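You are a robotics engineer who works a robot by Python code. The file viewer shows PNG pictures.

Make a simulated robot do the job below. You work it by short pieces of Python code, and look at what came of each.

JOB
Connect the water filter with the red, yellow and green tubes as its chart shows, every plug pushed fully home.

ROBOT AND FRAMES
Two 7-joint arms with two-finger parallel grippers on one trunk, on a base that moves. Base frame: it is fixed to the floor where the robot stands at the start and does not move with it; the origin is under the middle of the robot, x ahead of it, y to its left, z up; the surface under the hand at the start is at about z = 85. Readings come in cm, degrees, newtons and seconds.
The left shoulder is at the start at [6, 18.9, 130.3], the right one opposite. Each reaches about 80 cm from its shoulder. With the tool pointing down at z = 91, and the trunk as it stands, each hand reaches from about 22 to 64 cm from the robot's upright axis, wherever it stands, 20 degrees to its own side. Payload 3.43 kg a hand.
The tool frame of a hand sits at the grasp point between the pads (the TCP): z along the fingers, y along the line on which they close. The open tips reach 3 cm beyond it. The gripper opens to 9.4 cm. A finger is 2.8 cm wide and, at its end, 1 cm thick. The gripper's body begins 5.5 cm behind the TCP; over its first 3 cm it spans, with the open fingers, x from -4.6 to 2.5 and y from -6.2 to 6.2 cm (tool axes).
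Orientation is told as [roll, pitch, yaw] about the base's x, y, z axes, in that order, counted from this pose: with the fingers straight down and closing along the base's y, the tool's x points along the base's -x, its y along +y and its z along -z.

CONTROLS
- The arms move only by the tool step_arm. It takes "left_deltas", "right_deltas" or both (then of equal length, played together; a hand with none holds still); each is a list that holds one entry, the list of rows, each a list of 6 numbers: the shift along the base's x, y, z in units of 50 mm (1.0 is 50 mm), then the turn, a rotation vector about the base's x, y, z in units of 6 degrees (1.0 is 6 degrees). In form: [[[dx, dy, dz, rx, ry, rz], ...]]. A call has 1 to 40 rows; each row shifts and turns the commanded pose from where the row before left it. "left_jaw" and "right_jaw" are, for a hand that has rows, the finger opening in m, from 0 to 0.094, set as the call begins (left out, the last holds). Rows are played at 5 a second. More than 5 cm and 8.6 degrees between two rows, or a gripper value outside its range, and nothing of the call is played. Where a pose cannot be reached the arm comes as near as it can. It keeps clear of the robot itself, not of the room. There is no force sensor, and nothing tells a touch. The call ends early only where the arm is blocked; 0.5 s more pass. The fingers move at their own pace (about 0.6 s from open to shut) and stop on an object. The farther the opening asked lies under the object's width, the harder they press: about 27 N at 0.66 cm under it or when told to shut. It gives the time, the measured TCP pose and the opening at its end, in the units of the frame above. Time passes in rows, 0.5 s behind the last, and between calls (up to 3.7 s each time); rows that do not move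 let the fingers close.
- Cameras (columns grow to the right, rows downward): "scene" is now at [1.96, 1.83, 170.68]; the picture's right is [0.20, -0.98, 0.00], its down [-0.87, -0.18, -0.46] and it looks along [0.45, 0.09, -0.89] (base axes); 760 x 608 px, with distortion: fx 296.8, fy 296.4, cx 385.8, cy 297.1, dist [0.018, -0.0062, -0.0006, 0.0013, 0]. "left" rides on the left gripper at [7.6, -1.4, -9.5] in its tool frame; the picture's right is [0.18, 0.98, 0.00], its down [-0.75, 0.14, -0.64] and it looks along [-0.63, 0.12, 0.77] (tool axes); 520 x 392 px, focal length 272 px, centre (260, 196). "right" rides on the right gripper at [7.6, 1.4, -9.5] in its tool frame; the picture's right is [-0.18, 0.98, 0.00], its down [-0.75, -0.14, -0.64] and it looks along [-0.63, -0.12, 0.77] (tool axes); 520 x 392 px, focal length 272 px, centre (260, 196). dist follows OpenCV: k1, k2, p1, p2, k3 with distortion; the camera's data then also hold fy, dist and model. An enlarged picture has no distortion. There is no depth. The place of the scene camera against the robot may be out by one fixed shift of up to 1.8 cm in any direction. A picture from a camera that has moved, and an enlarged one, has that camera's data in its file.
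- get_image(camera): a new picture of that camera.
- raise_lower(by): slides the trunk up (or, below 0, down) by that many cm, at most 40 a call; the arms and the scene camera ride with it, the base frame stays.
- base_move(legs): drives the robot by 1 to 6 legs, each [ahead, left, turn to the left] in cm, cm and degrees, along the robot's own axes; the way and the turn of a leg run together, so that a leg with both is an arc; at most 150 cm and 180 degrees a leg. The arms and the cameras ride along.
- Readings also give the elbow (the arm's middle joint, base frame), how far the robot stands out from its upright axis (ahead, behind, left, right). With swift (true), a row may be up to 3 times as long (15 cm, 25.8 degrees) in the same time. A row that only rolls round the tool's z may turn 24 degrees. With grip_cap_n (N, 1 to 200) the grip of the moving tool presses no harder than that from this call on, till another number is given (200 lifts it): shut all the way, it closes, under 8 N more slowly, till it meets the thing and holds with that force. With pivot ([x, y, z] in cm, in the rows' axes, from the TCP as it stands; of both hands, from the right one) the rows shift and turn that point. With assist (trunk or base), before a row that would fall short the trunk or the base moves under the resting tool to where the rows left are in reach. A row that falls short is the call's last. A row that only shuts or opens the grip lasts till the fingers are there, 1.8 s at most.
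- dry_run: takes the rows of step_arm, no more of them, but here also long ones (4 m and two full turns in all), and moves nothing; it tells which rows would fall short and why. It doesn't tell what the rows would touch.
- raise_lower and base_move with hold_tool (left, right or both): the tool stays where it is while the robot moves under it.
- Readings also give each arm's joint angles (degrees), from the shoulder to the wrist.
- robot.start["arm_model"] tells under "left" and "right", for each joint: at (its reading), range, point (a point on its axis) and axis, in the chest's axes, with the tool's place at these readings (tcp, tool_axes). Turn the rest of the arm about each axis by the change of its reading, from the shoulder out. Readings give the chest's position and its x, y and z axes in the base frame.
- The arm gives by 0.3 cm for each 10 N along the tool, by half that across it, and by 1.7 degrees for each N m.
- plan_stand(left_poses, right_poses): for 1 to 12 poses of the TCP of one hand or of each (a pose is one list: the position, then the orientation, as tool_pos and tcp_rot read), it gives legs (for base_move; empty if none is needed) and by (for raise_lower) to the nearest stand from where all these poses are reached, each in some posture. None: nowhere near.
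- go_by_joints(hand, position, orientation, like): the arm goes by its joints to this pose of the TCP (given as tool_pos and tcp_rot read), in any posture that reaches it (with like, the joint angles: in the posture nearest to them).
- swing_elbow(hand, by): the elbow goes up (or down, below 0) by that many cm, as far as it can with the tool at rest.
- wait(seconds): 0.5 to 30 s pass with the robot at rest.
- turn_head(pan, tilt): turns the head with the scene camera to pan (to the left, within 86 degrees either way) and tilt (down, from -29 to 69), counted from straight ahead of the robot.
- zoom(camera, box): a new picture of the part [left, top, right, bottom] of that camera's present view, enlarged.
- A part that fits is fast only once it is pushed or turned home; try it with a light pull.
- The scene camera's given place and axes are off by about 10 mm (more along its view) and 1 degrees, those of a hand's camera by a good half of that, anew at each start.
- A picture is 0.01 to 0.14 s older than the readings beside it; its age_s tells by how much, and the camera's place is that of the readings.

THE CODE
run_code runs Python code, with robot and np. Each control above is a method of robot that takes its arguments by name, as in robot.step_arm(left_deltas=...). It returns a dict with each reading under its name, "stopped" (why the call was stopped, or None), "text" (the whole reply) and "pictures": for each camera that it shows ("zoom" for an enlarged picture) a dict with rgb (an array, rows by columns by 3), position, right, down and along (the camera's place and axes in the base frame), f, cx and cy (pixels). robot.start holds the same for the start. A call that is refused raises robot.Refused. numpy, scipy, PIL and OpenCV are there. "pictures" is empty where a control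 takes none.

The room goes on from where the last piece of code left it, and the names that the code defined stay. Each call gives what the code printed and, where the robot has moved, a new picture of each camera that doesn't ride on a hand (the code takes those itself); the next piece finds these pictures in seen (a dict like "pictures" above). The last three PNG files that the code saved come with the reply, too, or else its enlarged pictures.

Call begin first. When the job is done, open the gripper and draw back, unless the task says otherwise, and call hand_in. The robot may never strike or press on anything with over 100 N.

Request:
begin()

```text
The code runs in /workdir/runs/start0.
t: 0.0
left_tool_pos: [31.36, 44.93, 110.37]
left_tcp_rot: [-0.1, 0.0, 0.1]
left_opening: 9.4
left_joint angles: [45.9, 23.7, 23.1, 105.1, 0.0, 28.2, -45.9]
left_elbow: [20.04, 33.42, 153.15]
right_tool_pos: [34.98, 1.98, 104.04]
right_tcp_rot: [-0.1, 0.0, -0.1]
right_opening: 9.4
right_joint angles: [-35.7, 31.8, 26.6, 103.3, 0.0, 18.3, 35.6]
right_elbow: [25.08, -5.26, 149.26]
trunk travel left (down, up): [-87.5, 11.5]
robot x, y, heading: [-0.13, 0.02, -0.2]
stands out: [40.3, 23.0, 51.2, 27.8]
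chest position: [0.11, 0.18, 130.2]
chest axes: [[1.0, 0.0, -0.0012], [0.0, 1.0, -0.0015], [0.0012, 0.0015, 1.0]]
head pan, tilt: [11.5, 62.5]
at 0 s; pictures: scene
```

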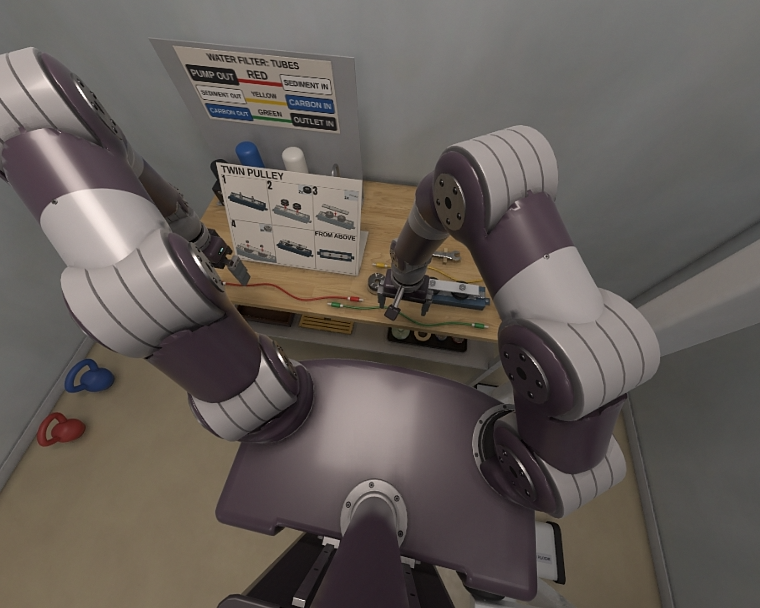

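```python
from PIL import Image
import cv2, json
def save(p,name):
    Image.fromarray(p['rgb']).save(name)
print(robot.start.keys())
print(robot.start['text'])
print(robot.start['arm_model'])
r=robot.zoom(camera='scene',box=[140,20,400,228]); save(r['pictures']['zoom'],'z1.png')
r=robot.zoom(camera='scene',box=[190,140,520,380]); save(r['pictures']['zoom'],'z2.png')
print(r['text'])
print({k:v for k,v in r['pictures']['zoom'].items() if k!='rgb'})
```

```text
dict_keys(['stopped', 'text', 't', 'left_tool_pos', 'left_tcp_rot', 'left_opening', 'left_joint angles', 'left_elbow', 'right_tool_pos', 'right_tcp_rot', 'right_opening', 'right_joint angles', 'right_elbow', 'trunk travel left (down, up)', 'robot x, y, heading', 'stands out', 'chest position', 'chest axes', 'head pan, tilt', 'pictures', 'arm_model'])
t: 0.0
left_tool_pos: [31.36, 44.93, 110.37]
left_tcp_rot: [-0.1, 0.0, 0.1]
left_opening: 9.4
left_joint angles: [45.9, 23.7, 23.1, 105.1, 0.0, 28.2, -45.9]
left_elbow: [20.04, 33.42, 153.15]
right_tool_pos: [34.98, 1.98, 104.04]
right_tcp_rot: [-0.1, 0.0, -0.1]
right_opening: 9.4
right_joint angles: [-35.7, 31.8, 26.6, 103.3, 0.0, 18.3, 35.6]
right_elbow: [25.08, -5.26, 149.26]
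trunk travel left (down, up): [-87.5, 11.5]
robot x, y, heading: [-0.13, 0.02, -0.2]
stands out: [40.3, 23.0, 51.2, 27.8]
chest position: [0.11, 0.18, 130.2]
chest axes: [[1.0, 0.0, -0.0012], [0.0, 1.0, -0.0015], [0.0012, 0.0015, 1.0]]
head pan, tilt: [11.5, 62.5]
{'left': {'at': [45.88, 23.66, 23.06, 105.1, -0.03, 28.17, -45.85], 'range': [[-129.0, 129.0], [-18.0, 155.0], [-26.0, 95.0], [2.0, 147.0], [-164.0, 164.0], [-115.0, 55.0], [-172.0, 172.0]], 'point': [[5.85, 18.71, -9.92], [5.84, 18.69, 0.08], [10.25, 23.24, 14.63], [19.95, 33.23, 23.02], [24.93, 38.37, 17.04], [31.0, 44.63, 0.85], [31.01, 44.65, -6.15]], 'axis': [[-0.0012, -0.0015, 1.0], [-0.7178, 0.6962, 0.0001], [-0.7178, 0.6962, 0.0001], [-0.7178, 0.6962, 0.0001], [-0.33, -0.3404, 0.8805], [-0.7176, 0.6965, 0.0003], [-0.0014, -0.0019, 1.0]], 'slides': [False, False, False, False, False, False, False], 'tcp': [31.02, 44.67, -19.65], 'tool_axes': [[-1.0, 0.0, -0.0014], [0.0, 1.0, 0.0019], [0.0014, 0.0019, -1.0]]}, 'right': {'at': [-35.65, 31.75, 26.58, 103.32, 0.04, 18.32, 35.61], 'range': [[-129.0, 129.0], [-18.0, 155.0], [-26.0, 95.0], [2.0, 147.0], [-164.0, 164.0], [-115.0, 55.0], [-172.0, 172.0]], 'point': [[5.85, -19.06, -9.98], [5.84, -19.07, 0.02], [12.61, -14.22, 13.54], [25.06, -5.3, 18.95], [29.96, -1.78, 11.84], [34.69, 1.62, -5.61], [34.7, 1.63, -12.61]], 'axis': [[0.0012, 0.0015, -1.0], [-0.5829, 0.8126, 0.0005], [-0.5829, 0.8126, 0.0005], [-0.5829, 0.8126, 0.0005], [0.2569, 0.1849, -0.9486], [-0.5824, 0.8129, 0.0007], [0.0014, 0.0019, -1.0]], 'slides': [False, False, False, False, False, False, False], 'tcp': [34.72, 1.66, -26.11], 'tool_axes': [[-1.0, -0.0001, -0.0014], [-0.0001, 1.0, 0.0019], [0.0014, 0.0019, -1.0]]}}
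2.31 times; it has an f, cx and cy of its own
{'position': array([  1.96,   1.83, 170.68]), 'right': array([ 0.2   , -0.9798,  0.0012]), 'down': array([-0.8695, -0.178 , -0.4607]), 'along': array([ 0.4516,  0.0911, -0.8875]), 'f': 686.8, 'cx': 451.0, 'cy': 388.4, 'age_s': 0.046}
at 0 s; pictures: z1.png, z2.png
```

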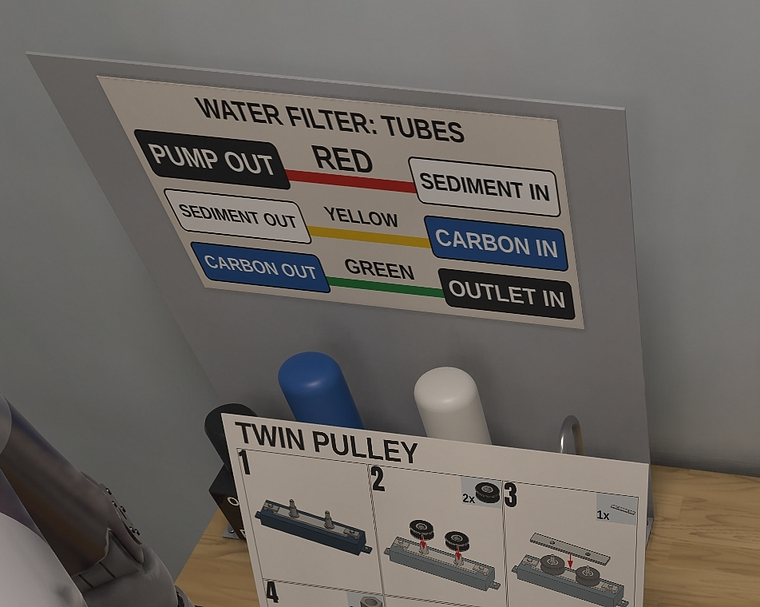

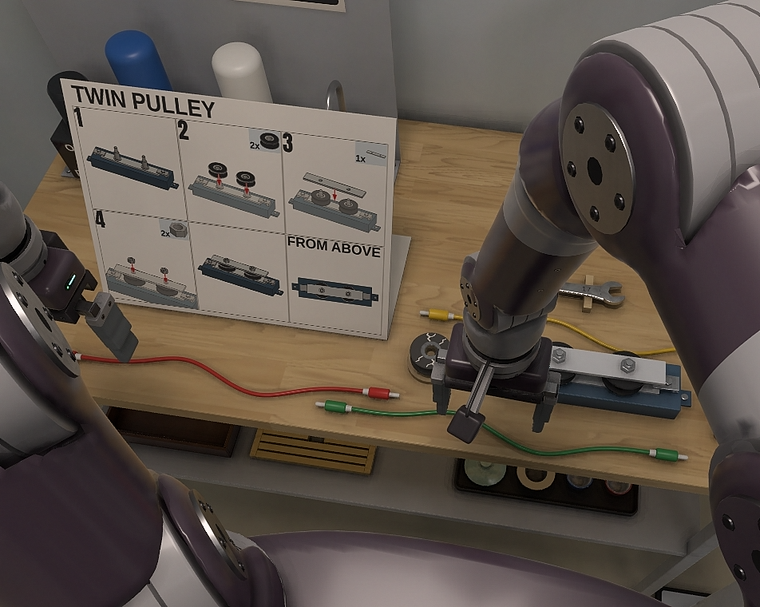

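```python
for c in ['left','right']:
    r=robot.get_image(camera=c); save(r['pictures'][c],c+'.png')
    print({k:v for k,v in r['pictures'][c].items() if k!='rgb'})
```

```text
{'position': array([ 23.69,  43.5 , 119.83]), 'right': array([-0.1848,  0.9828, -0.001 ]), 'down': array([0.7542, 0.1424, 0.641 ]), 'along': array([ 0.6301,  0.1177, -0.7675]), 'f': 271.8, 'cx': 260.0, 'cy': 196.0, 'age_s': 0.035}
{'position': array([ 27.38,   3.32, 113.63]), 'right': array([ 0.1844,  0.9828, -0.0014]), 'down': array([ 0.7534, -0.1404,  0.6425]), 'along': array([ 0.6313, -0.1195, -0.7663]), 'f': 271.8, 'cx': 260.0, 'cy': 196.0, 'age_s': 0.041}
at 0 s; pictures: left.png, right.png
```

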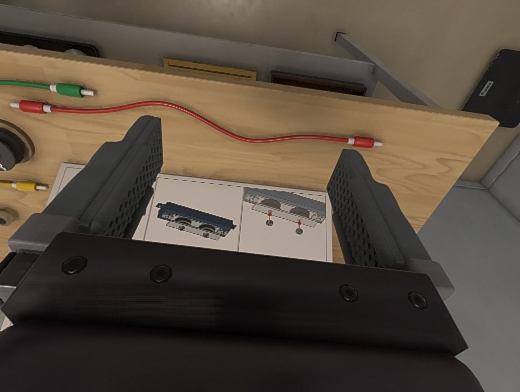

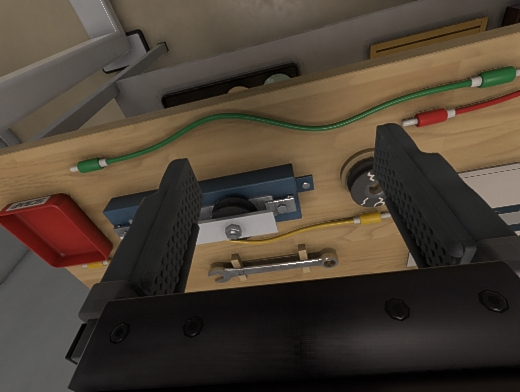

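```python
from scipy.spatial.transform import Rotation as Rot
S0=robot.start['pictures']['scene']
print({k:v for k,v in S0.items() if k!='rgb'})
def ray(p,u,v):
    if 'dist' in p and p['dist'] is not None:
        K=np.array([[p['f'],0,p['cx']],[0,p.get('fy',p['f']),p['cy']],[0,0,1]])
        x,y=cv2.undistortPoints(np.array([[[u,v]]],float),K,np.array(p['dist'],float))[0,0]
    else:
        x=(u-p['cx'])/p['f']; y=(v-p['cy'])/p['f']
    d=np.array(p['along'])+x*np.array(p['right'])+y*np.array(p['down'])
    return np.array(p['position'],float),d/np.linalg.norm(d)
def onz(p,u,v,z=85):
    o,d=ray(p,u,v); return o+d*(z-o[2])/d[2]
def onplane(p,u,v,pt,n):
    o,d=ray(p,u,v); n=np.array(n,float); return o+d*np.dot(np.array(pt)-o,n)/np.dot(d,n)
def tri(*obs):
    A=np.zeros((3,3));b=np.zeros(3);rs=[]
    for p,u,v in obs:
        o,d=ray(p,u,v); M=np.eye(3)-np.outer(d,d); A+=M; b+=M@o; rs.append((o,M))
    X=np.linalg.solve(A,b)
    return X,[round(float(np.linalg.norm(M@(X-o))),2) for o,M in rs]
def proj(p,X):
    d=np.array(X,float)-np.array(p['position']); z=d@np.array(p['along']); x=d@np.array(p['right'])/z; y=d@np.array(p['down'])/z
    if 'dist' in p and p['dist'] is not None:
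        k1,k2,p1,p2,k3=p['dist']; r2=x*x+y*y; g=1+k1*r2+k2*r2*r2+k3*r2**3
        x,y=x*g+2*p1*x*y+p2*(r2+2*x*x), y*g+p1*(r2+2*y*y)+2*p2*x*y
    return np.array([p['cx']+p['f']*x,p['cy']+p.get('fy',p['f'])*y])
np.set_printoptions(precision=2,suppress=True,linewidth=150)
for n,(u,v) in dict(cardBL=(236,258),cardBR=(358,276),cardfootR=(367,234),redL=(222,285),redR=(362,299),greenL=(328,304),greenR=(489,326),yellowL=(372,264),tablefront=(300,314),tableback=(400,184),panelR=(363,180)).items():
    print(n,onz(S0,u,v))
L0=robot.get_image(camera='left')['pictures']['left'];R0=robot.get_image(camera='right')['pictures']['right']
print(tri((L0,10,104),(R0,404,122)), tri((L0,93,93),(S0,328,304)))
print(onz(L0,382,144),onz(L0,498,121),onz(L0,62,162))
r=robot.zoom(camera='scene',box=[190,130,300,218]); save(r['pictures']['zoom'],'z1.png')
r=robot.zoom(camera='scene',box=[310,150,440,300]); save(r['pictures']['zoom'],'z2.png')
```

```text
{'position': array([  1.96,   1.83, 170.68]), 'right': array([ 0.2   , -0.9798,  0.0012]), 'down': array([-0.8695, -0.178 , -0.4607]), 'along': array([ 0.4516,  0.0911, -0.8875]), 'f': 296.8, 'cx': 385.8, 'cy': 297.1, 'fy': 296.4, 'dist': array([ 0.018 , -0.0062, -0.0006,  0.0013,  0.    ]), 'model': 'radial', 'age_s': 0.046}
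cardBL [50.11 64.75 85.  ]
cardBR [51.55 21.43 85.  ]
cardfootR [69.65 22.56 85.  ]
redL [39.08 64.65 85.  ]
redR [43.33 18.05 85.  ]
greenL [39.38 28.32 85.  ]
greenR [ 42.07 -22.6   85.  ]
yellowL [57.23 17.87 85.  ]
tablefront [34.22 35.96 85.  ]
tableback [97.21 15.33 85.  ]
panelR [96.43 30.52 85.  ]
(array([41.98, 15.67, 87.09]), [0.14, 0.14]) (array([37.61, 27.06, 89.09]), [0.02, 0.02])
[39.45 64.29 85.  ] [33.28 78.1  85.  ] [51.26 18.17 85.  ]
at 0 s; pictures: z1.png, z2.png
```

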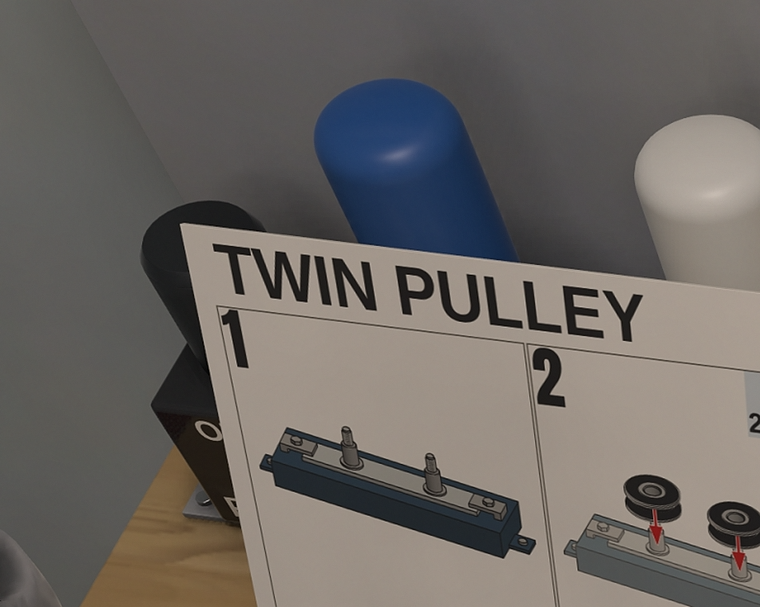

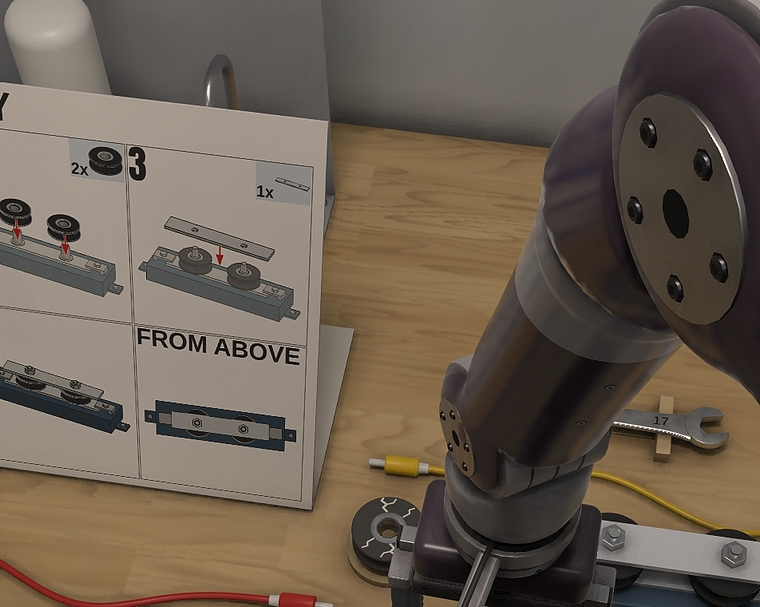

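```python
print(onplane(S0,362,180,[0,21.4,0],[0,1,0]),onplane(S0,216,161,[0,64.7,0],[0,1,0]))
r=robot.raise_lower(by=11)
print(r['text'])
r=robot.turn_head(pan=20,tilt=45)
print(r['text'])
```

```text
[ 65.47  21.4  113.03] [ 65.22  64.7  112.24]
t: 1.9
left_tool_pos: [31.36, 45.0, 121.2]
left_tcp_rot: [-0.1, 0.0, 0.1]
left_opening: 9.4
left_joint angles: [45.8, 23.9, 22.8, 105.2, 0.0, 28.2, -45.8]
left_elbow: [20.25, 33.06, 164.1]
right_tool_pos: [35.01, 1.97, 114.99]
right_tcp_rot: [-0.2, 0.1, -0.1]
right_opening: 9.4
right_joint angles: [-35.6, 31.8, 26.4, 103.4, -0.1, 18.5, 35.7]
right_elbow: [25.25, -5.29, 160.18]
trunk travel left (down, up): [-98.5, 0.5]
robot x, y, heading: [-0.13, 0.02, -0.2]
stands out: [40.4, 23.0, 51.3, 27.8]
chest position: [0.19, 0.17, 141.2]
chest axes: [[1.0, 0.0, -0.0017], [0.0, 1.0, -0.0018], [0.0017, 0.0018, 1.0]]
head pan, tilt: [11.5, 62.5]
t: 3.1
left_tool_pos: [31.34, 45.01, 121.43]
left_tcp_rot: [-0.1, 0.0, 0.1]
left_opening: 9.4
left_joint angles: [45.9, 23.8, 22.7, 105.3, 0.0, 28.3, -45.8]
left_elbow: [20.17, 33.58, 164.27]
right_tool_pos: [34.97, 1.93, 115.04]
right_tcp_rot: [-0.1, 0.0, -0.1]
right_opening: 9.4
right_joint angles: [-35.6, 31.8, 26.4, 103.4, 0.0, 18.5, 35.6]
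right_elbow: [25.25, -5.29, 160.18]
trunk travel left (down, up): [-98.5, 0.5]
robot x, y, heading: [-0.13, 0.02, -0.2]
stands out: [40.4, 23.0, 51.2, 27.8]
chest position: [0.22, 0.13, 141.33]
chest axes: [[1.0, 0.0, -0.0013], [0.0, 1.0, -0.0015], [0.0013, 0.0015, 1.0]]
head pan, tilt: [20.1, 45.0]
at 3 s; pictures: scene
```

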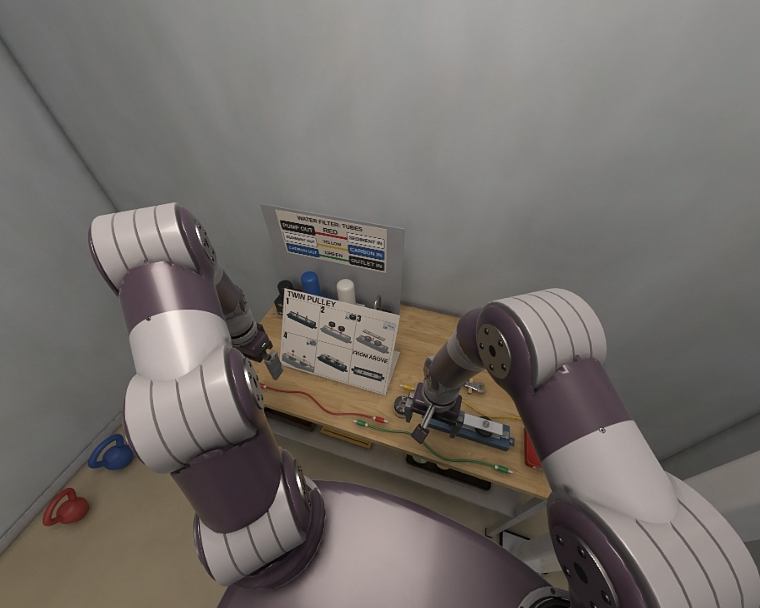

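```python
RREF=np.diag([-1.,1,-1])
def Rm(rpy): return Rot.from_euler('xyz',rpy,degrees=True).as_matrix()@RREF
def rpy(R): return Rot.from_matrix(R@RREF).as_euler('xyz',degrees=True)
ST=dict(r)
def upd(r):
    for k,v in r.items():
        if k not in('pictures',): ST[k]=v
    return r
def pose(h): return np.array(ST[h+'_tool_pos'],float),Rm(ST[h+'_tcp_rot'])
def rows_to(p0,R0,p1,R1,step=3.0,rstep=6.0):
    dp=np.array(p1,float)-p0; rv=Rot.from_matrix(R1@R0.T).as_rotvec(degrees=True)
    n=int(max(1,np.ceil(np.linalg.norm(dp)/step),np.ceil(np.linalg.norm(rv)/rstep)))
    return [list(map(float,np.r_[dp/n/5,rv/n/6]))]*n
def asR(o,cur):
    if o is None: return cur
    o=np.array(o,float)
    return o if o.shape==(3,3) else Rm(o)
def path_rows(h,wps,step=3.0,rstep=6.0):
    p,R=pose(h); rows=[]
    for w in wps:
        p1=p if w[0] is None else np.array(w[0],float); R1=asR(w[1],R)
        rows+=rows_to(p,R,p1,R1,step,rstep); p,R=p1,R1
    return rows
def brief(h):
    print(h,'pos',ST[h+'_tool_pos'],'rot',ST[h+'_tcp_rot'],'open',ST[h+'_opening'],'J',ST[h+'_joint angles'],'elb',ST[h+'_elbow'],'stop',ST.get('stopped'))
def go(h,wps,jaw=None,step=3.0,rstep=6.0,quiet=False,**kw):
    rows=path_rows(h,wps,step,rstep)
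    while rows:
        a={h+'_deltas':[rows[:40]]}; rows=rows[40:]
        if jaw is not None: a[h+'_jaw']=jaw/100
        r=upd(robot.step_arm(**a,**kw))
        if r['stopped']: print('STOPPED',r['stopped']); break
    if not quiet: brief(h)
    return r
def mv(h,p=None,o=None,**kw): return go(h,[(p,o)],**kw)
def dry(h,wps):
    rows=path_rows(h,wps,4.9,8.5)
    r=robot.dry_run(**{h+'_deltas':[rows[:40]]}); print(r['text']); return r
def pic(c,name=None,rot=False):
    p=robot.get_image(camera=c)['pictures'][c]
    if name: save(p,name)
    return p
def zm(c,box,name=None):
    p=robot.zoom(camera=c,box=[int(b) for b in box])['pictures']['zoom']
    if name: save(p,name)
    return p
dry('right',[([58,8,120],[0,-25,55])])
```

```text
every row is in reach
at 3 s; pictures: scene
```

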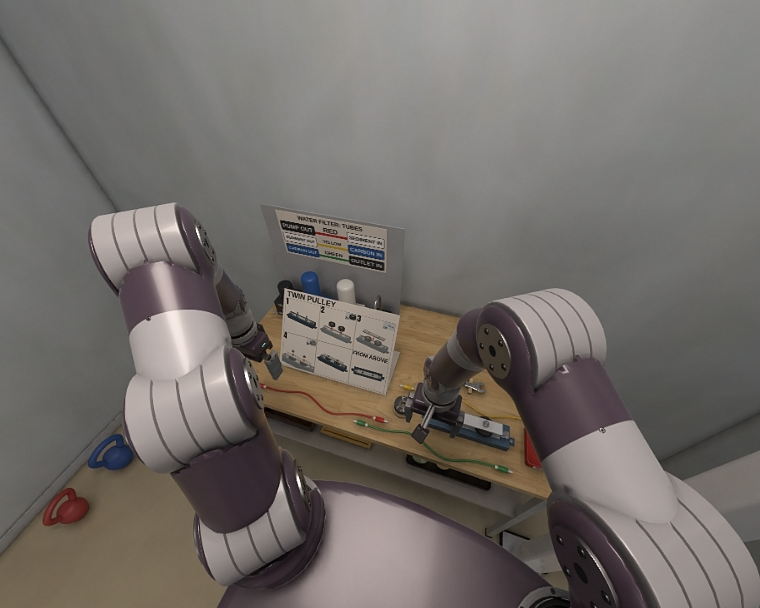

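```python
dry('right',[([68,10,120],[0,-25,65])])
mv('right',[68,10,120],[0,-25,65])
P1=pic('right','a.png')
```

```text
right hand would fall short: row 9 (row 9: joint 6 at its end (1 is at the shoulder); short by 3.3 cm and 7.0 degrees; no clear posture reaches the last pose from here; it does with the base 10.0 cm ahead and 0.0 to the left; it does with the tool turned by [11.0, -26.0, -9.0] degrees about the base axes; with assist the robot looks for a place from which the rows are in reach)
right pos [64.69, 9.2, 119.46] rot [1.5, -22.9, 58.3] open 9.4 J [-20.8, 79.0, -1.9, 33.0, 18.7, 53.5, -46.8] elb [35.95, -7.88, 144.68] stop None
at 7 s; pictures: scene, a.png
```

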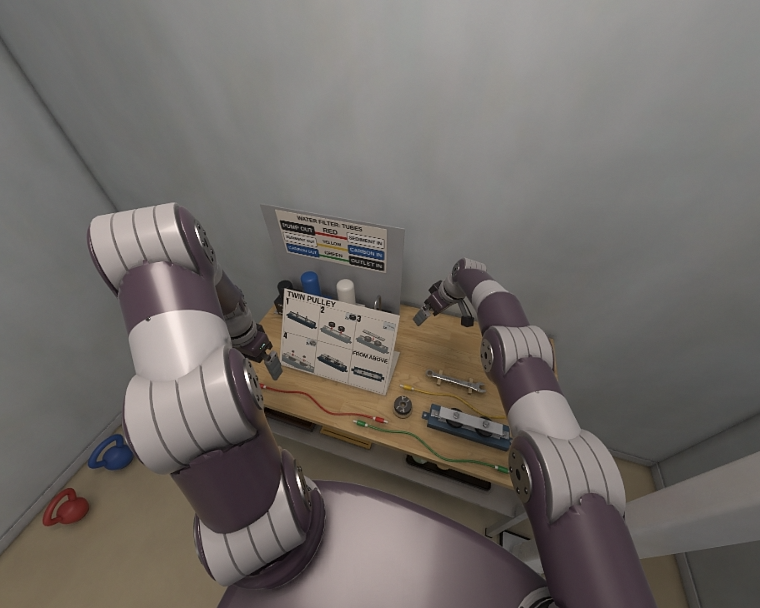

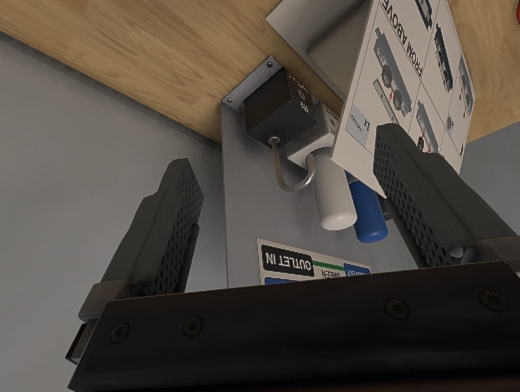

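```python
def saveu(p,name):
    Image.fromarray(p['rgb'][::-1,::-1].copy()).save(name)
Z=zm('right',[210,0,410,200]); saveu(Z,'a.png')
Z2=zm('scene',[250,260,450,420],'b.png')
Z3=zm('scene',[390,330,570,490],'c.png')
print(Z['rgb'].shape)
for n,(u,v) in dict(foot=(266,18),plateFR=(273,55),plateBR=(222,101)).items(): print(n,onz(P1,u,v))
```

```text
(392, 520, 3)
foot [69.26 20.64 85.  ]
plateFR [72.12 25.83 85.  ]
plateBR [84.91 26.35 85.  ]
at 7 s; pictures: a.png, b.png, c.png
```

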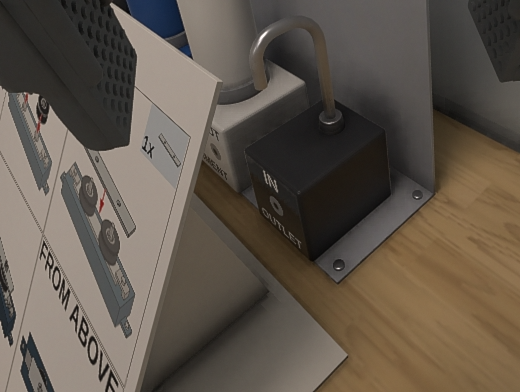

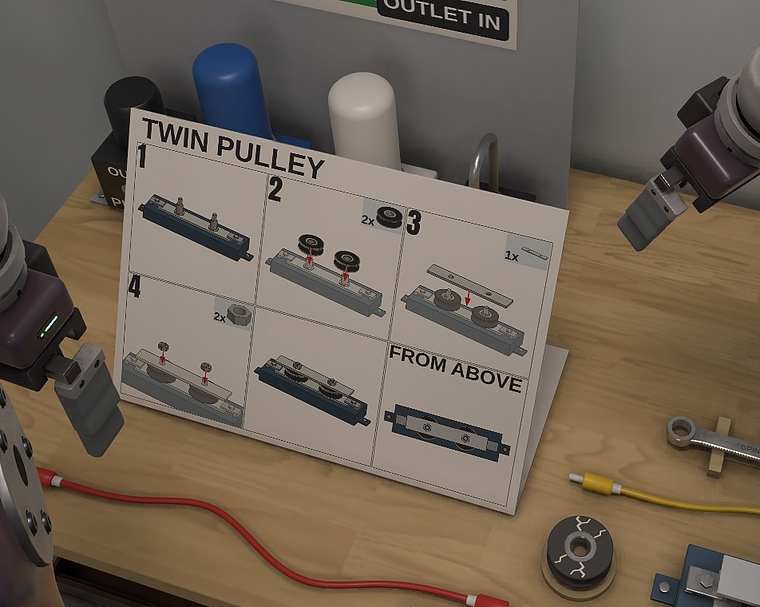

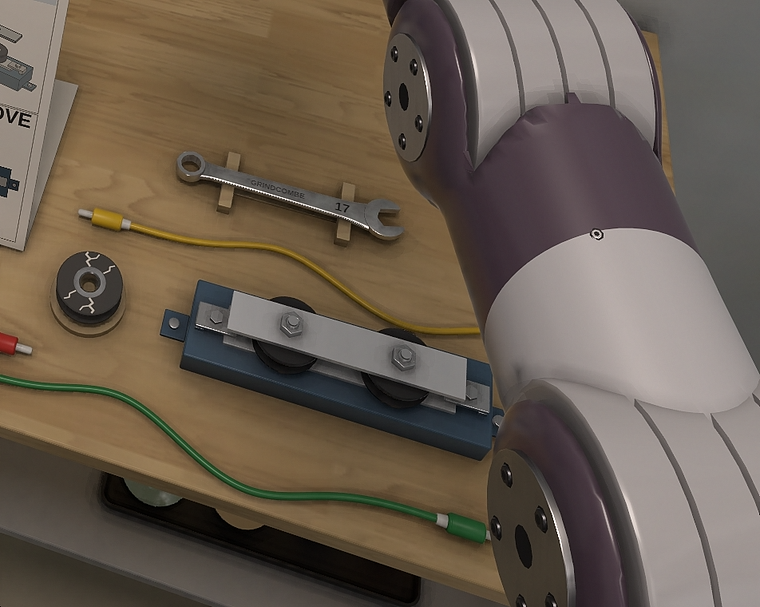

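```python
AM=robot.start['arm_model']
def fk(h,q,chest=None,axes=None):
    m=AM[h]; R=np.eye(3); t=np.zeros(3); pts=[]; axs=[]
    for i in range(7):
        a=np.array(m['axis'][i],float); a/=np.linalg.norm(a); p=np.array(m['point'][i],float)
        pts.append(R@p+t); axs.append(R@a)
        Ri=Rot.from_rotvec(a*np.radians(q[i]-m['at'][i])).as_matrix()
        t=R@(p-Ri@p)+t; R=R@Ri
    tcp=R@np.array(m['tcp'])+t; Rt=R@np.array(m['tool_axes']).T
    c=np.array(ST['chest position'] if chest is None else chest,float); A=np.array(ST['chest axes'] if axes is None else axes,float).T
    return A@tcp+c, A@Rt, np.array([A@p+c for p in pts]), np.array([A@a for a in axs])
x=fk('right',ST['right_joint angles']); print(x[0],rpy(x[1]),ST['right_tool_pos'],ST['right_tcp_rot']); print(x[2])
print(robot.plan_stand(right_poses=[[66,6,100,0,-40,80]])['text'])
r=upd(robot.raise_lower(by=-10)); print(r['text'])
dry('right',[([66,6,102],[0,-40,70])])
```

```text
[ 64.43   8.98 119.41] [  1.4  -23.09  58.29] [64.69, 9.2, 119.46] [1.5, -22.9, 58.3]
[[  6.01 -18.86 131.14]
 [  6.02 -18.86 141.14]
 [ 20.59 -13.32 144.16]
 [ 35.78  -7.56 144.31]
 [ 44.49  -4.25 144.59]
 [ 60.64   1.88 138.26]
 [ 61.93   4.3  131.82]]
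legs: [[15.0, 0.0, 0.0]]
by: -10.0
t: 8.3
left_tool_pos: [31.48, 44.96, 111.31]
left_tcp_rot: [-0.1, 0.0, 0.1]
left_opening: 9.4
left_joint angles: [45.9, 23.5, 23.2, 105.1, 0.0, 28.2, -45.9]
left_elbow: [20.21, 33.46, 154.22]
right_tool_pos: [64.64, 9.16, 109.46]
right_tcp_rot: [1.5, -22.9, 58.2]
right_opening: 9.4
right_joint angles: [-20.8, 79.1, -1.2, 31.8, 18.6, 54.0, -46.6]
right_elbow: [35.6, -7.42, 134.29]
trunk travel left (down, up): [-88.5, 10.5]
robot x, y, heading: [-0.13, 0.02, -0.2]
stands out: [70.7, 23.0, 51.2, 27.2]
chest position: [0.23, 0.18, 131.32]
chest axes: [[1.0, 0.0, -0.0018], [0.0, 1.0, -0.0013], [0.0018, 0.0013, 1.0]]
head pan, tilt: [20.1, 45.0]
every row is in reach
at 8 s; pictures: scene
```

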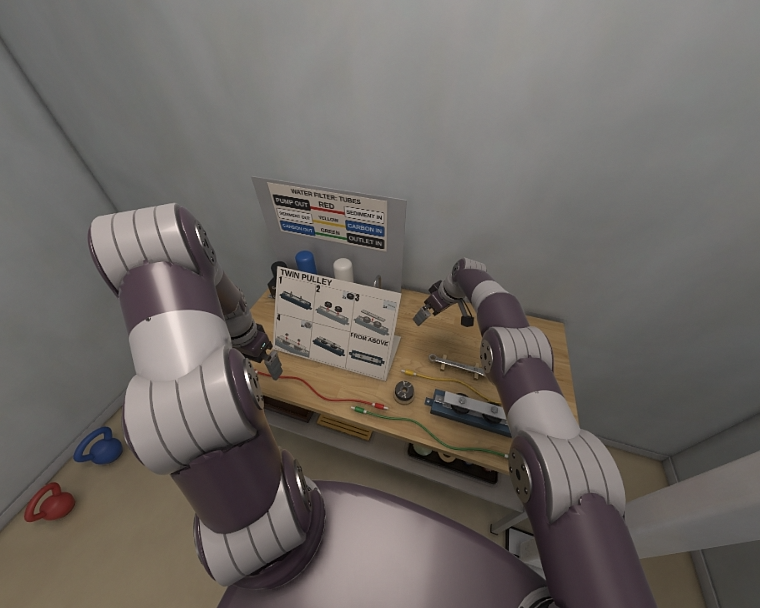

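```python
P2=pic('right'); saveu(P2,'a.png')
mv('right',[66,8,103],[0,-35,70])
P3=pic('right'); saveu(P3,'b.png')
Z=zm('right',[170,0,430,200]); saveu(Z,'c.png')
```

```text
right pos [66.06, 7.82, 102.9] rot [-0.3, -34.9, 70.1] open 9.4 J [-15.6, 91.2, -0.5, 22.6, 36.9, 50.8, -74.4] elb [36.17, -10.37, 127.35] stop None
at 9 s; pictures: scene, a.png, b.png, c.png
```

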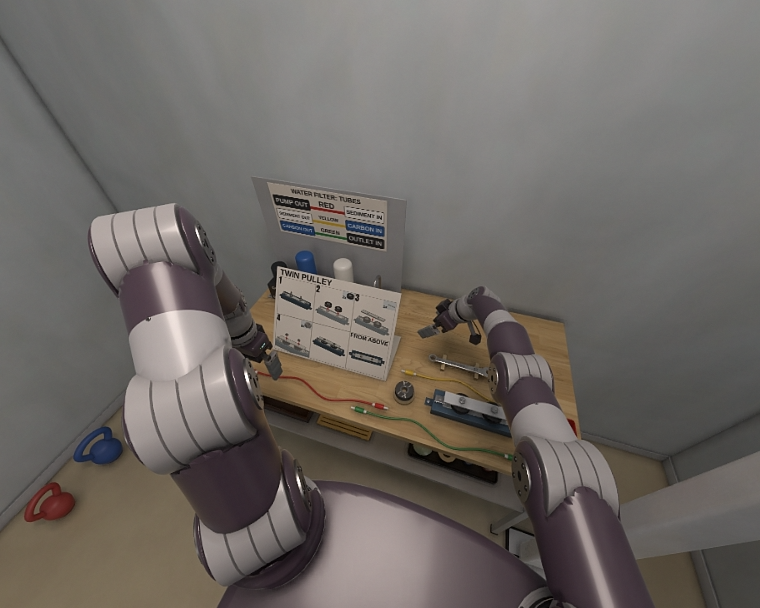

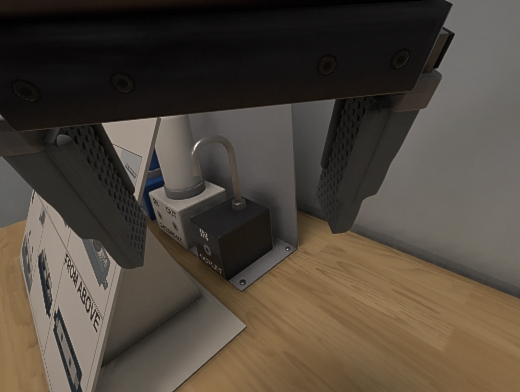

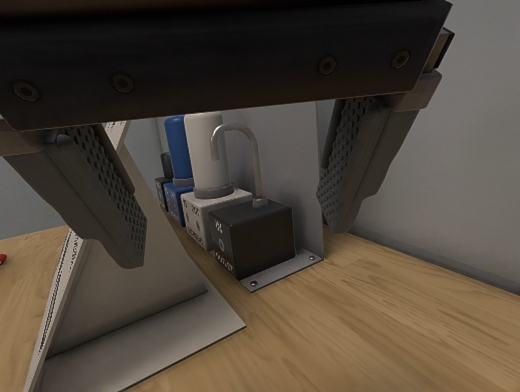

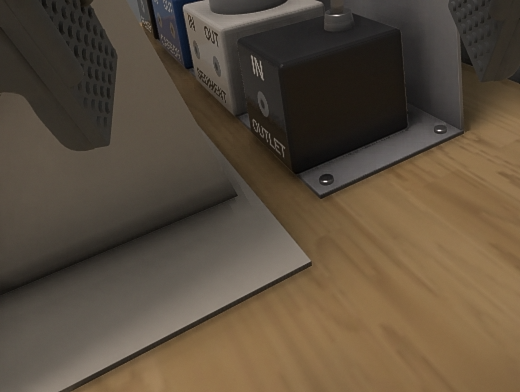

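```python
def up(p):
    q=dict(p); H,W=p['rgb'].shape[:2]
    q['rgb']=p['rgb'][::-1,::-1].copy(); q['right']=-np.array(p['right']); q['down']=-np.array(p['down']); q['cx']=W-p['cx']; q['cy']=H-p['cy']; return q
U1,U2,U3=up(P1),up(P2),up(P3)
print('foot corner',tri((P1,266,18),(U2,246,326),(U3,246,326)))
print('plate FR',tri((P1,273,55),(U2,241,291),(U3,251,292)))
print('plate BR',tri((P1,222,101),(U2,297,249),(U3,324,259)))
print('port outlet',tri((P1,302,95),(U2,207,249),(U3,221,245)))
print('box top FR',tri((U2,219,238),(U3,230,226)))
print('box bottom FR',tri((U2,228,281),(U3,238,281)))
print('rib end',tri((U2,201,295),(U3,207,292)))
print('rib front',tri((U2,101,365),(U3,48,358)))
print('cardtop',tri((P1,331,158),(S0,362,180)))
Z=zm('right',[330,150,520,330]); saveu(Z,'a.png')
Z=zm('right',[300,180,420,290]); saveu(Z,'b.png')
```

```text
foot corner (array([69.09, 20.24, 85.89]), [0.08, 0.1, 0.04])
plate FR (array([72.08, 25.29, 85.79]), [0.24, 0.1, 0.14])
plate BR (array([84.43, 25.73, 85.83]), [0.12, 0.08, 0.15])
port outlet (array([71.31, 31.61, 90.29]), [0.04, 0.11, 0.09])
box top FR (array([71.56, 27.56, 94.28]), [0.05, 0.05])
box bottom FR (array([71.66, 27.72, 86.37]), [0.07, 0.07])
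rib end (array([67.67, 28.96, 85.7 ]), [0.08, 0.08])
rib front (array([53.9 , 22.41, 90.69]), [1.46, 1.46])
cardtop (array([ 65.95,  21.47, 111.67]), [0.72, 0.72])
at 9 s; pictures: a.png, b.png
```

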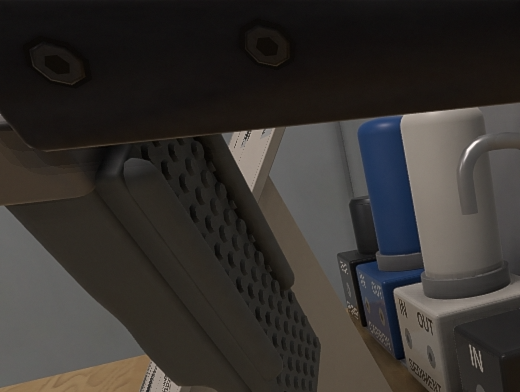

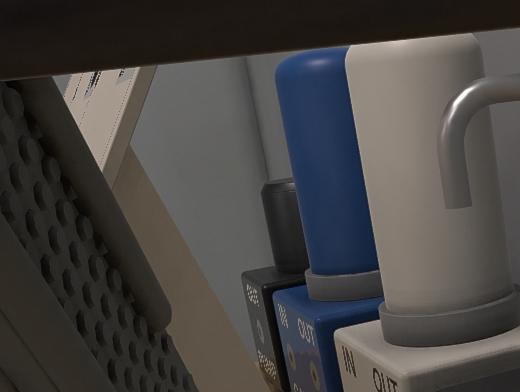

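```python
mv('right',[60,5,116],[0,-25,55])
U4=up(pic('right')); save(U4,'a.png')
mv('right',[46,10,122],[0,-25,40])
U5=up(pic('right')); save(U5,'b.png')
mv('left',[42,45,126],[0,-25,0])
U6=up(pic('left')); save(U6,'c.png')
```

```text
right pos [59.61, 5.22, 115.82] rot [0.2, -24.8, 55.0] open 9.4 J [-19.1, 48.1, 11.5, 65.5, 24.6, 37.0, -53.4] elb [32.02, -9.88, 147.39] stop None
right pos [46.35, 9.87, 121.96] rot [-0.3, -24.9, 40.6] open 9.4 J [-34.5, 22.0, 16.4, 94.5, 6.1, 22.1, -11.1] elb [21.48, -8.46, 156.6] stop None
left pos [41.92, 44.81, 126.07] rot [0.1, -25.0, -0.3] open 9.4 J [43.7, 11.2, 19.4, 98.1, 29.5, 36.3, -65.7] elb [16.21, 29.0, 159.28] stop None
at 15 s; pictures: scene, a.png, b.png, c.png
```

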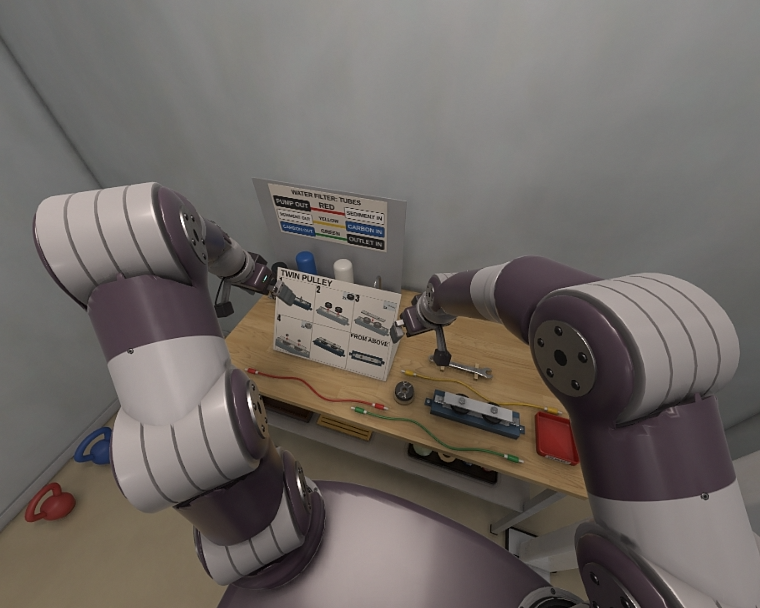

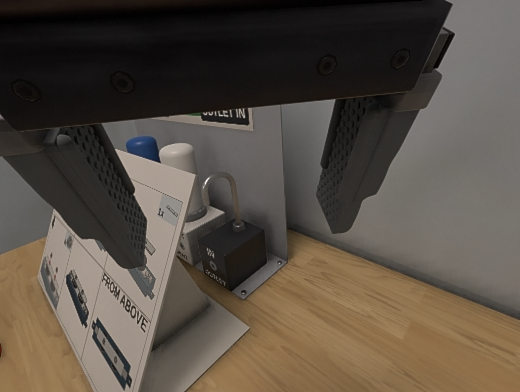

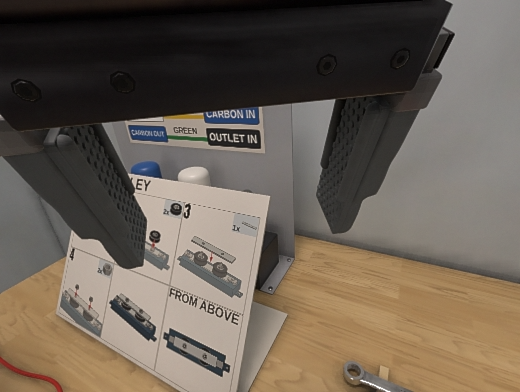

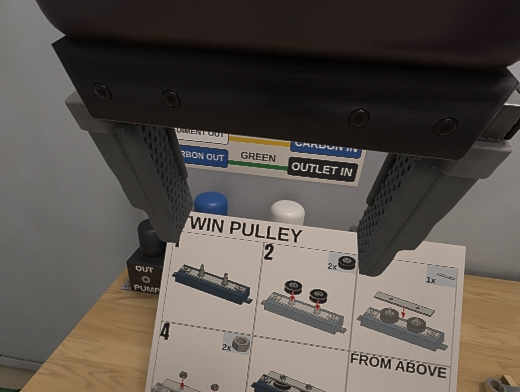

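```python
S1=seen['scene']
print('top R',tri((P1,331,158),(U4,195,175),(U5,269,196),(U6,465,246)))
print('foot',tri((P1,266,18),(U2,246,326),(U3,246,326),(U4,250,327),(U5,287,314)))
print('botL',tri((U4,38,276),(U5,56,313)),tri((U5,56,313),(S1,274,349)))
print('white top',tri((U4,176,148),(U5,193,171),(U6,288,207)))
print('blue top',tri((U4,141,140),(U5,145,165),(U6,211,198)))
for n,(u,v) in dict(TR=(401,294),).items(): print(n,tri((S1,u,v),(U5,269,196)))
Zs=zm('scene',[220,230,440,410],'a.png')
Zs2=zm('scene',[400,330,620,560],'b.png')
print('pump port',onplane(U6,146,278,[71.5,0,0],[1,0,0]))
print('wall',onz(U4,290,230,85.5),onz(U4,519,319,85.5),onz(U5,519,283,85.5))
```

```text
top R (array([ 64.98,  20.08, 112.16]), [0.21, 0.09, 0.27, 0.15])
foot (array([69.24, 20.48, 85.74]), [0.24, 0.05, 0.12, 0.15, 0.3])
botL (array([48.19, 61.28, 86.51]), [0.01, 0.01]) (array([48.7 , 63.14, 85.33]), [0.22, 0.22])
white top (array([ 75.12,  44.02, 109.04]), [0.25, 0.27, 0.1])
blue top (array([ 74.35,  58.29, 108.99]), [0.27, 0.31, 0.11])
TR (array([ 66.73,  21.59, 111.12]), [0.18, 0.18])
pump port [71.5  71.55 89.37]
wall [94.07 33.22 85.5 ] [96.46 -7.48 85.5 ] [ 97.14 -16.42  85.5 ]
at 15 s; pictures: a.png, b.png
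```

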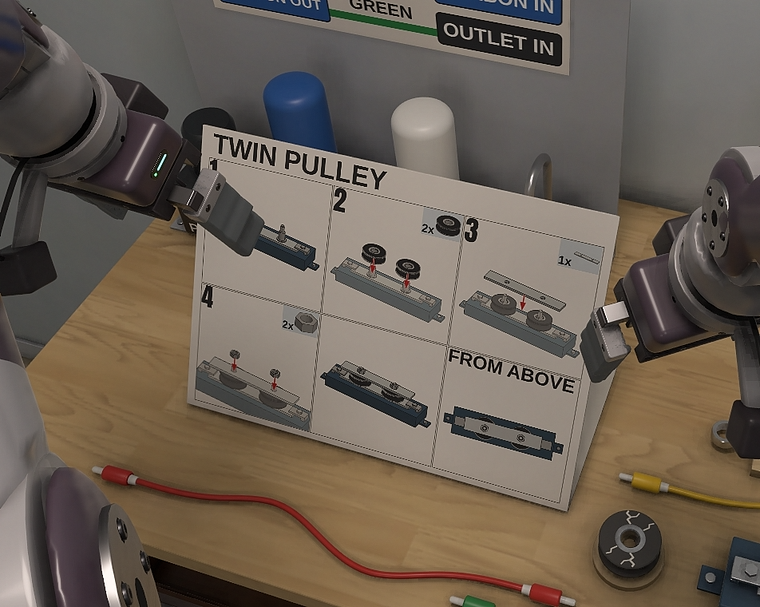

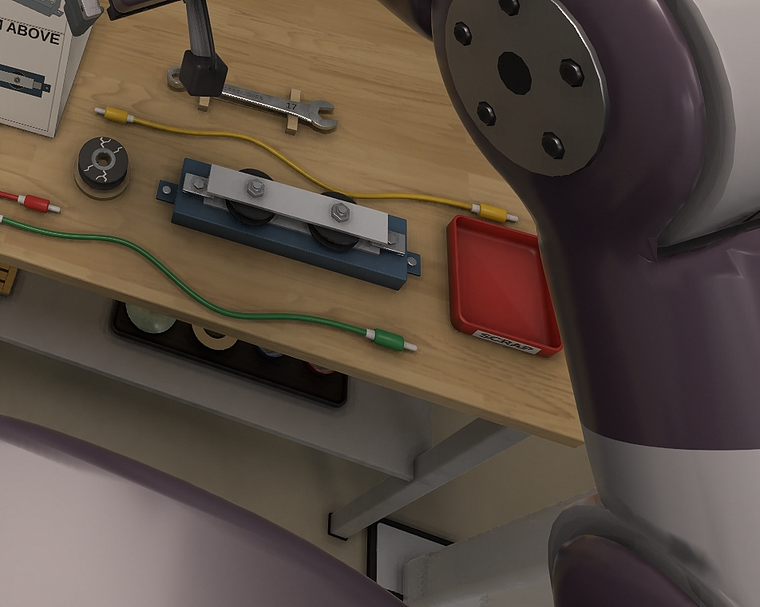

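```python
mv('left',[24,50,112],[0,0,-20])
dry('left',[([20,50,112],[0,10,-80])])
mv('left',[20,50,112],[0,10,-80])
U7=up(pic('left')); save(U7,'a.png')
```

```text
left pos [24.0, 50.33, 112.17] rot [0.2, -0.1, -19.9] open 9.4 J [60.3, 19.4, 28.6, 102.3, 0.2, 29.4, -80.4] elb [15.39, 35.39, 154.57] stop None
every row is in reach
left pos [19.92, 49.86, 111.9] rot [0.1, 9.7, -80.2] open 9.4 J [62.2, 13.2, 31.9, 112.3, -21.6, 15.8, -121.9] elb [13.98, 34.24, 155.96] stop None
at 21 s; pictures: scene, a.png
```

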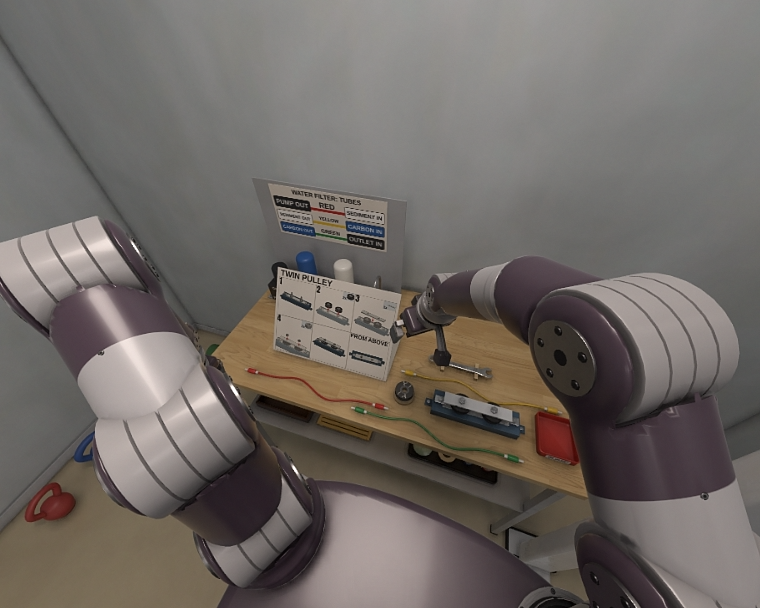

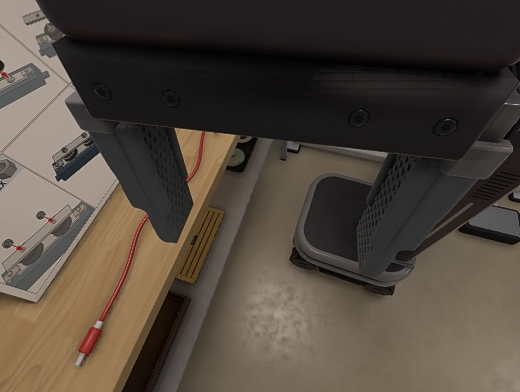

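```python
mv('left',[14,52,104],[0,-12,-85])
U8=up(pic('left')); save(U8,'a.png')
Z=up(zm('left',[80,80,300,246])); save(Z,'b.png')
for z in (0,10,20,25,30): print(z,onz(U7,292,262,z),onz(U7,296,240,z),onz(U7,314,180,z))
print(onz(U7,282,159,0))
print(onz(U7,237,136,85.5),onz(U7,115,391,85.5))
```

```text
left pos [14.05, 51.89, 103.86] rot [0.0, -12.0, -84.7] open 9.4 J [78.5, 38.1, 24.3, 98.0, 6.5, 31.2, -169.0] elb [11.15, 44.12, 148.51] stop None
0 [20.47 16.95  0.  ] [21.78  6.12  0.  ] [ 22.42 -30.02   0.  ]
10 [20.23 20.09 10.  ] [21.43 10.14 10.  ] [ 22.02 -23.05  10.  ]
20 [19.99 23.23 20.  ] [21.09 14.16 20.  ] [ 21.62 -16.08  20.  ]
25 [19.87 24.8  25.  ] [20.91 16.17 25.  ] [ 21.42 -12.6   25.  ]
30 [19.75 26.37 30.  ] [20.74 18.19 30.  ] [21.22 -9.11 30.  ]
[ 43.1  -38.05   0.  ]
[34.7  24.73 85.5 ] [32.88 64.73 85.5 ]
at 22 s; pictures: scene, a.png, b.png
```

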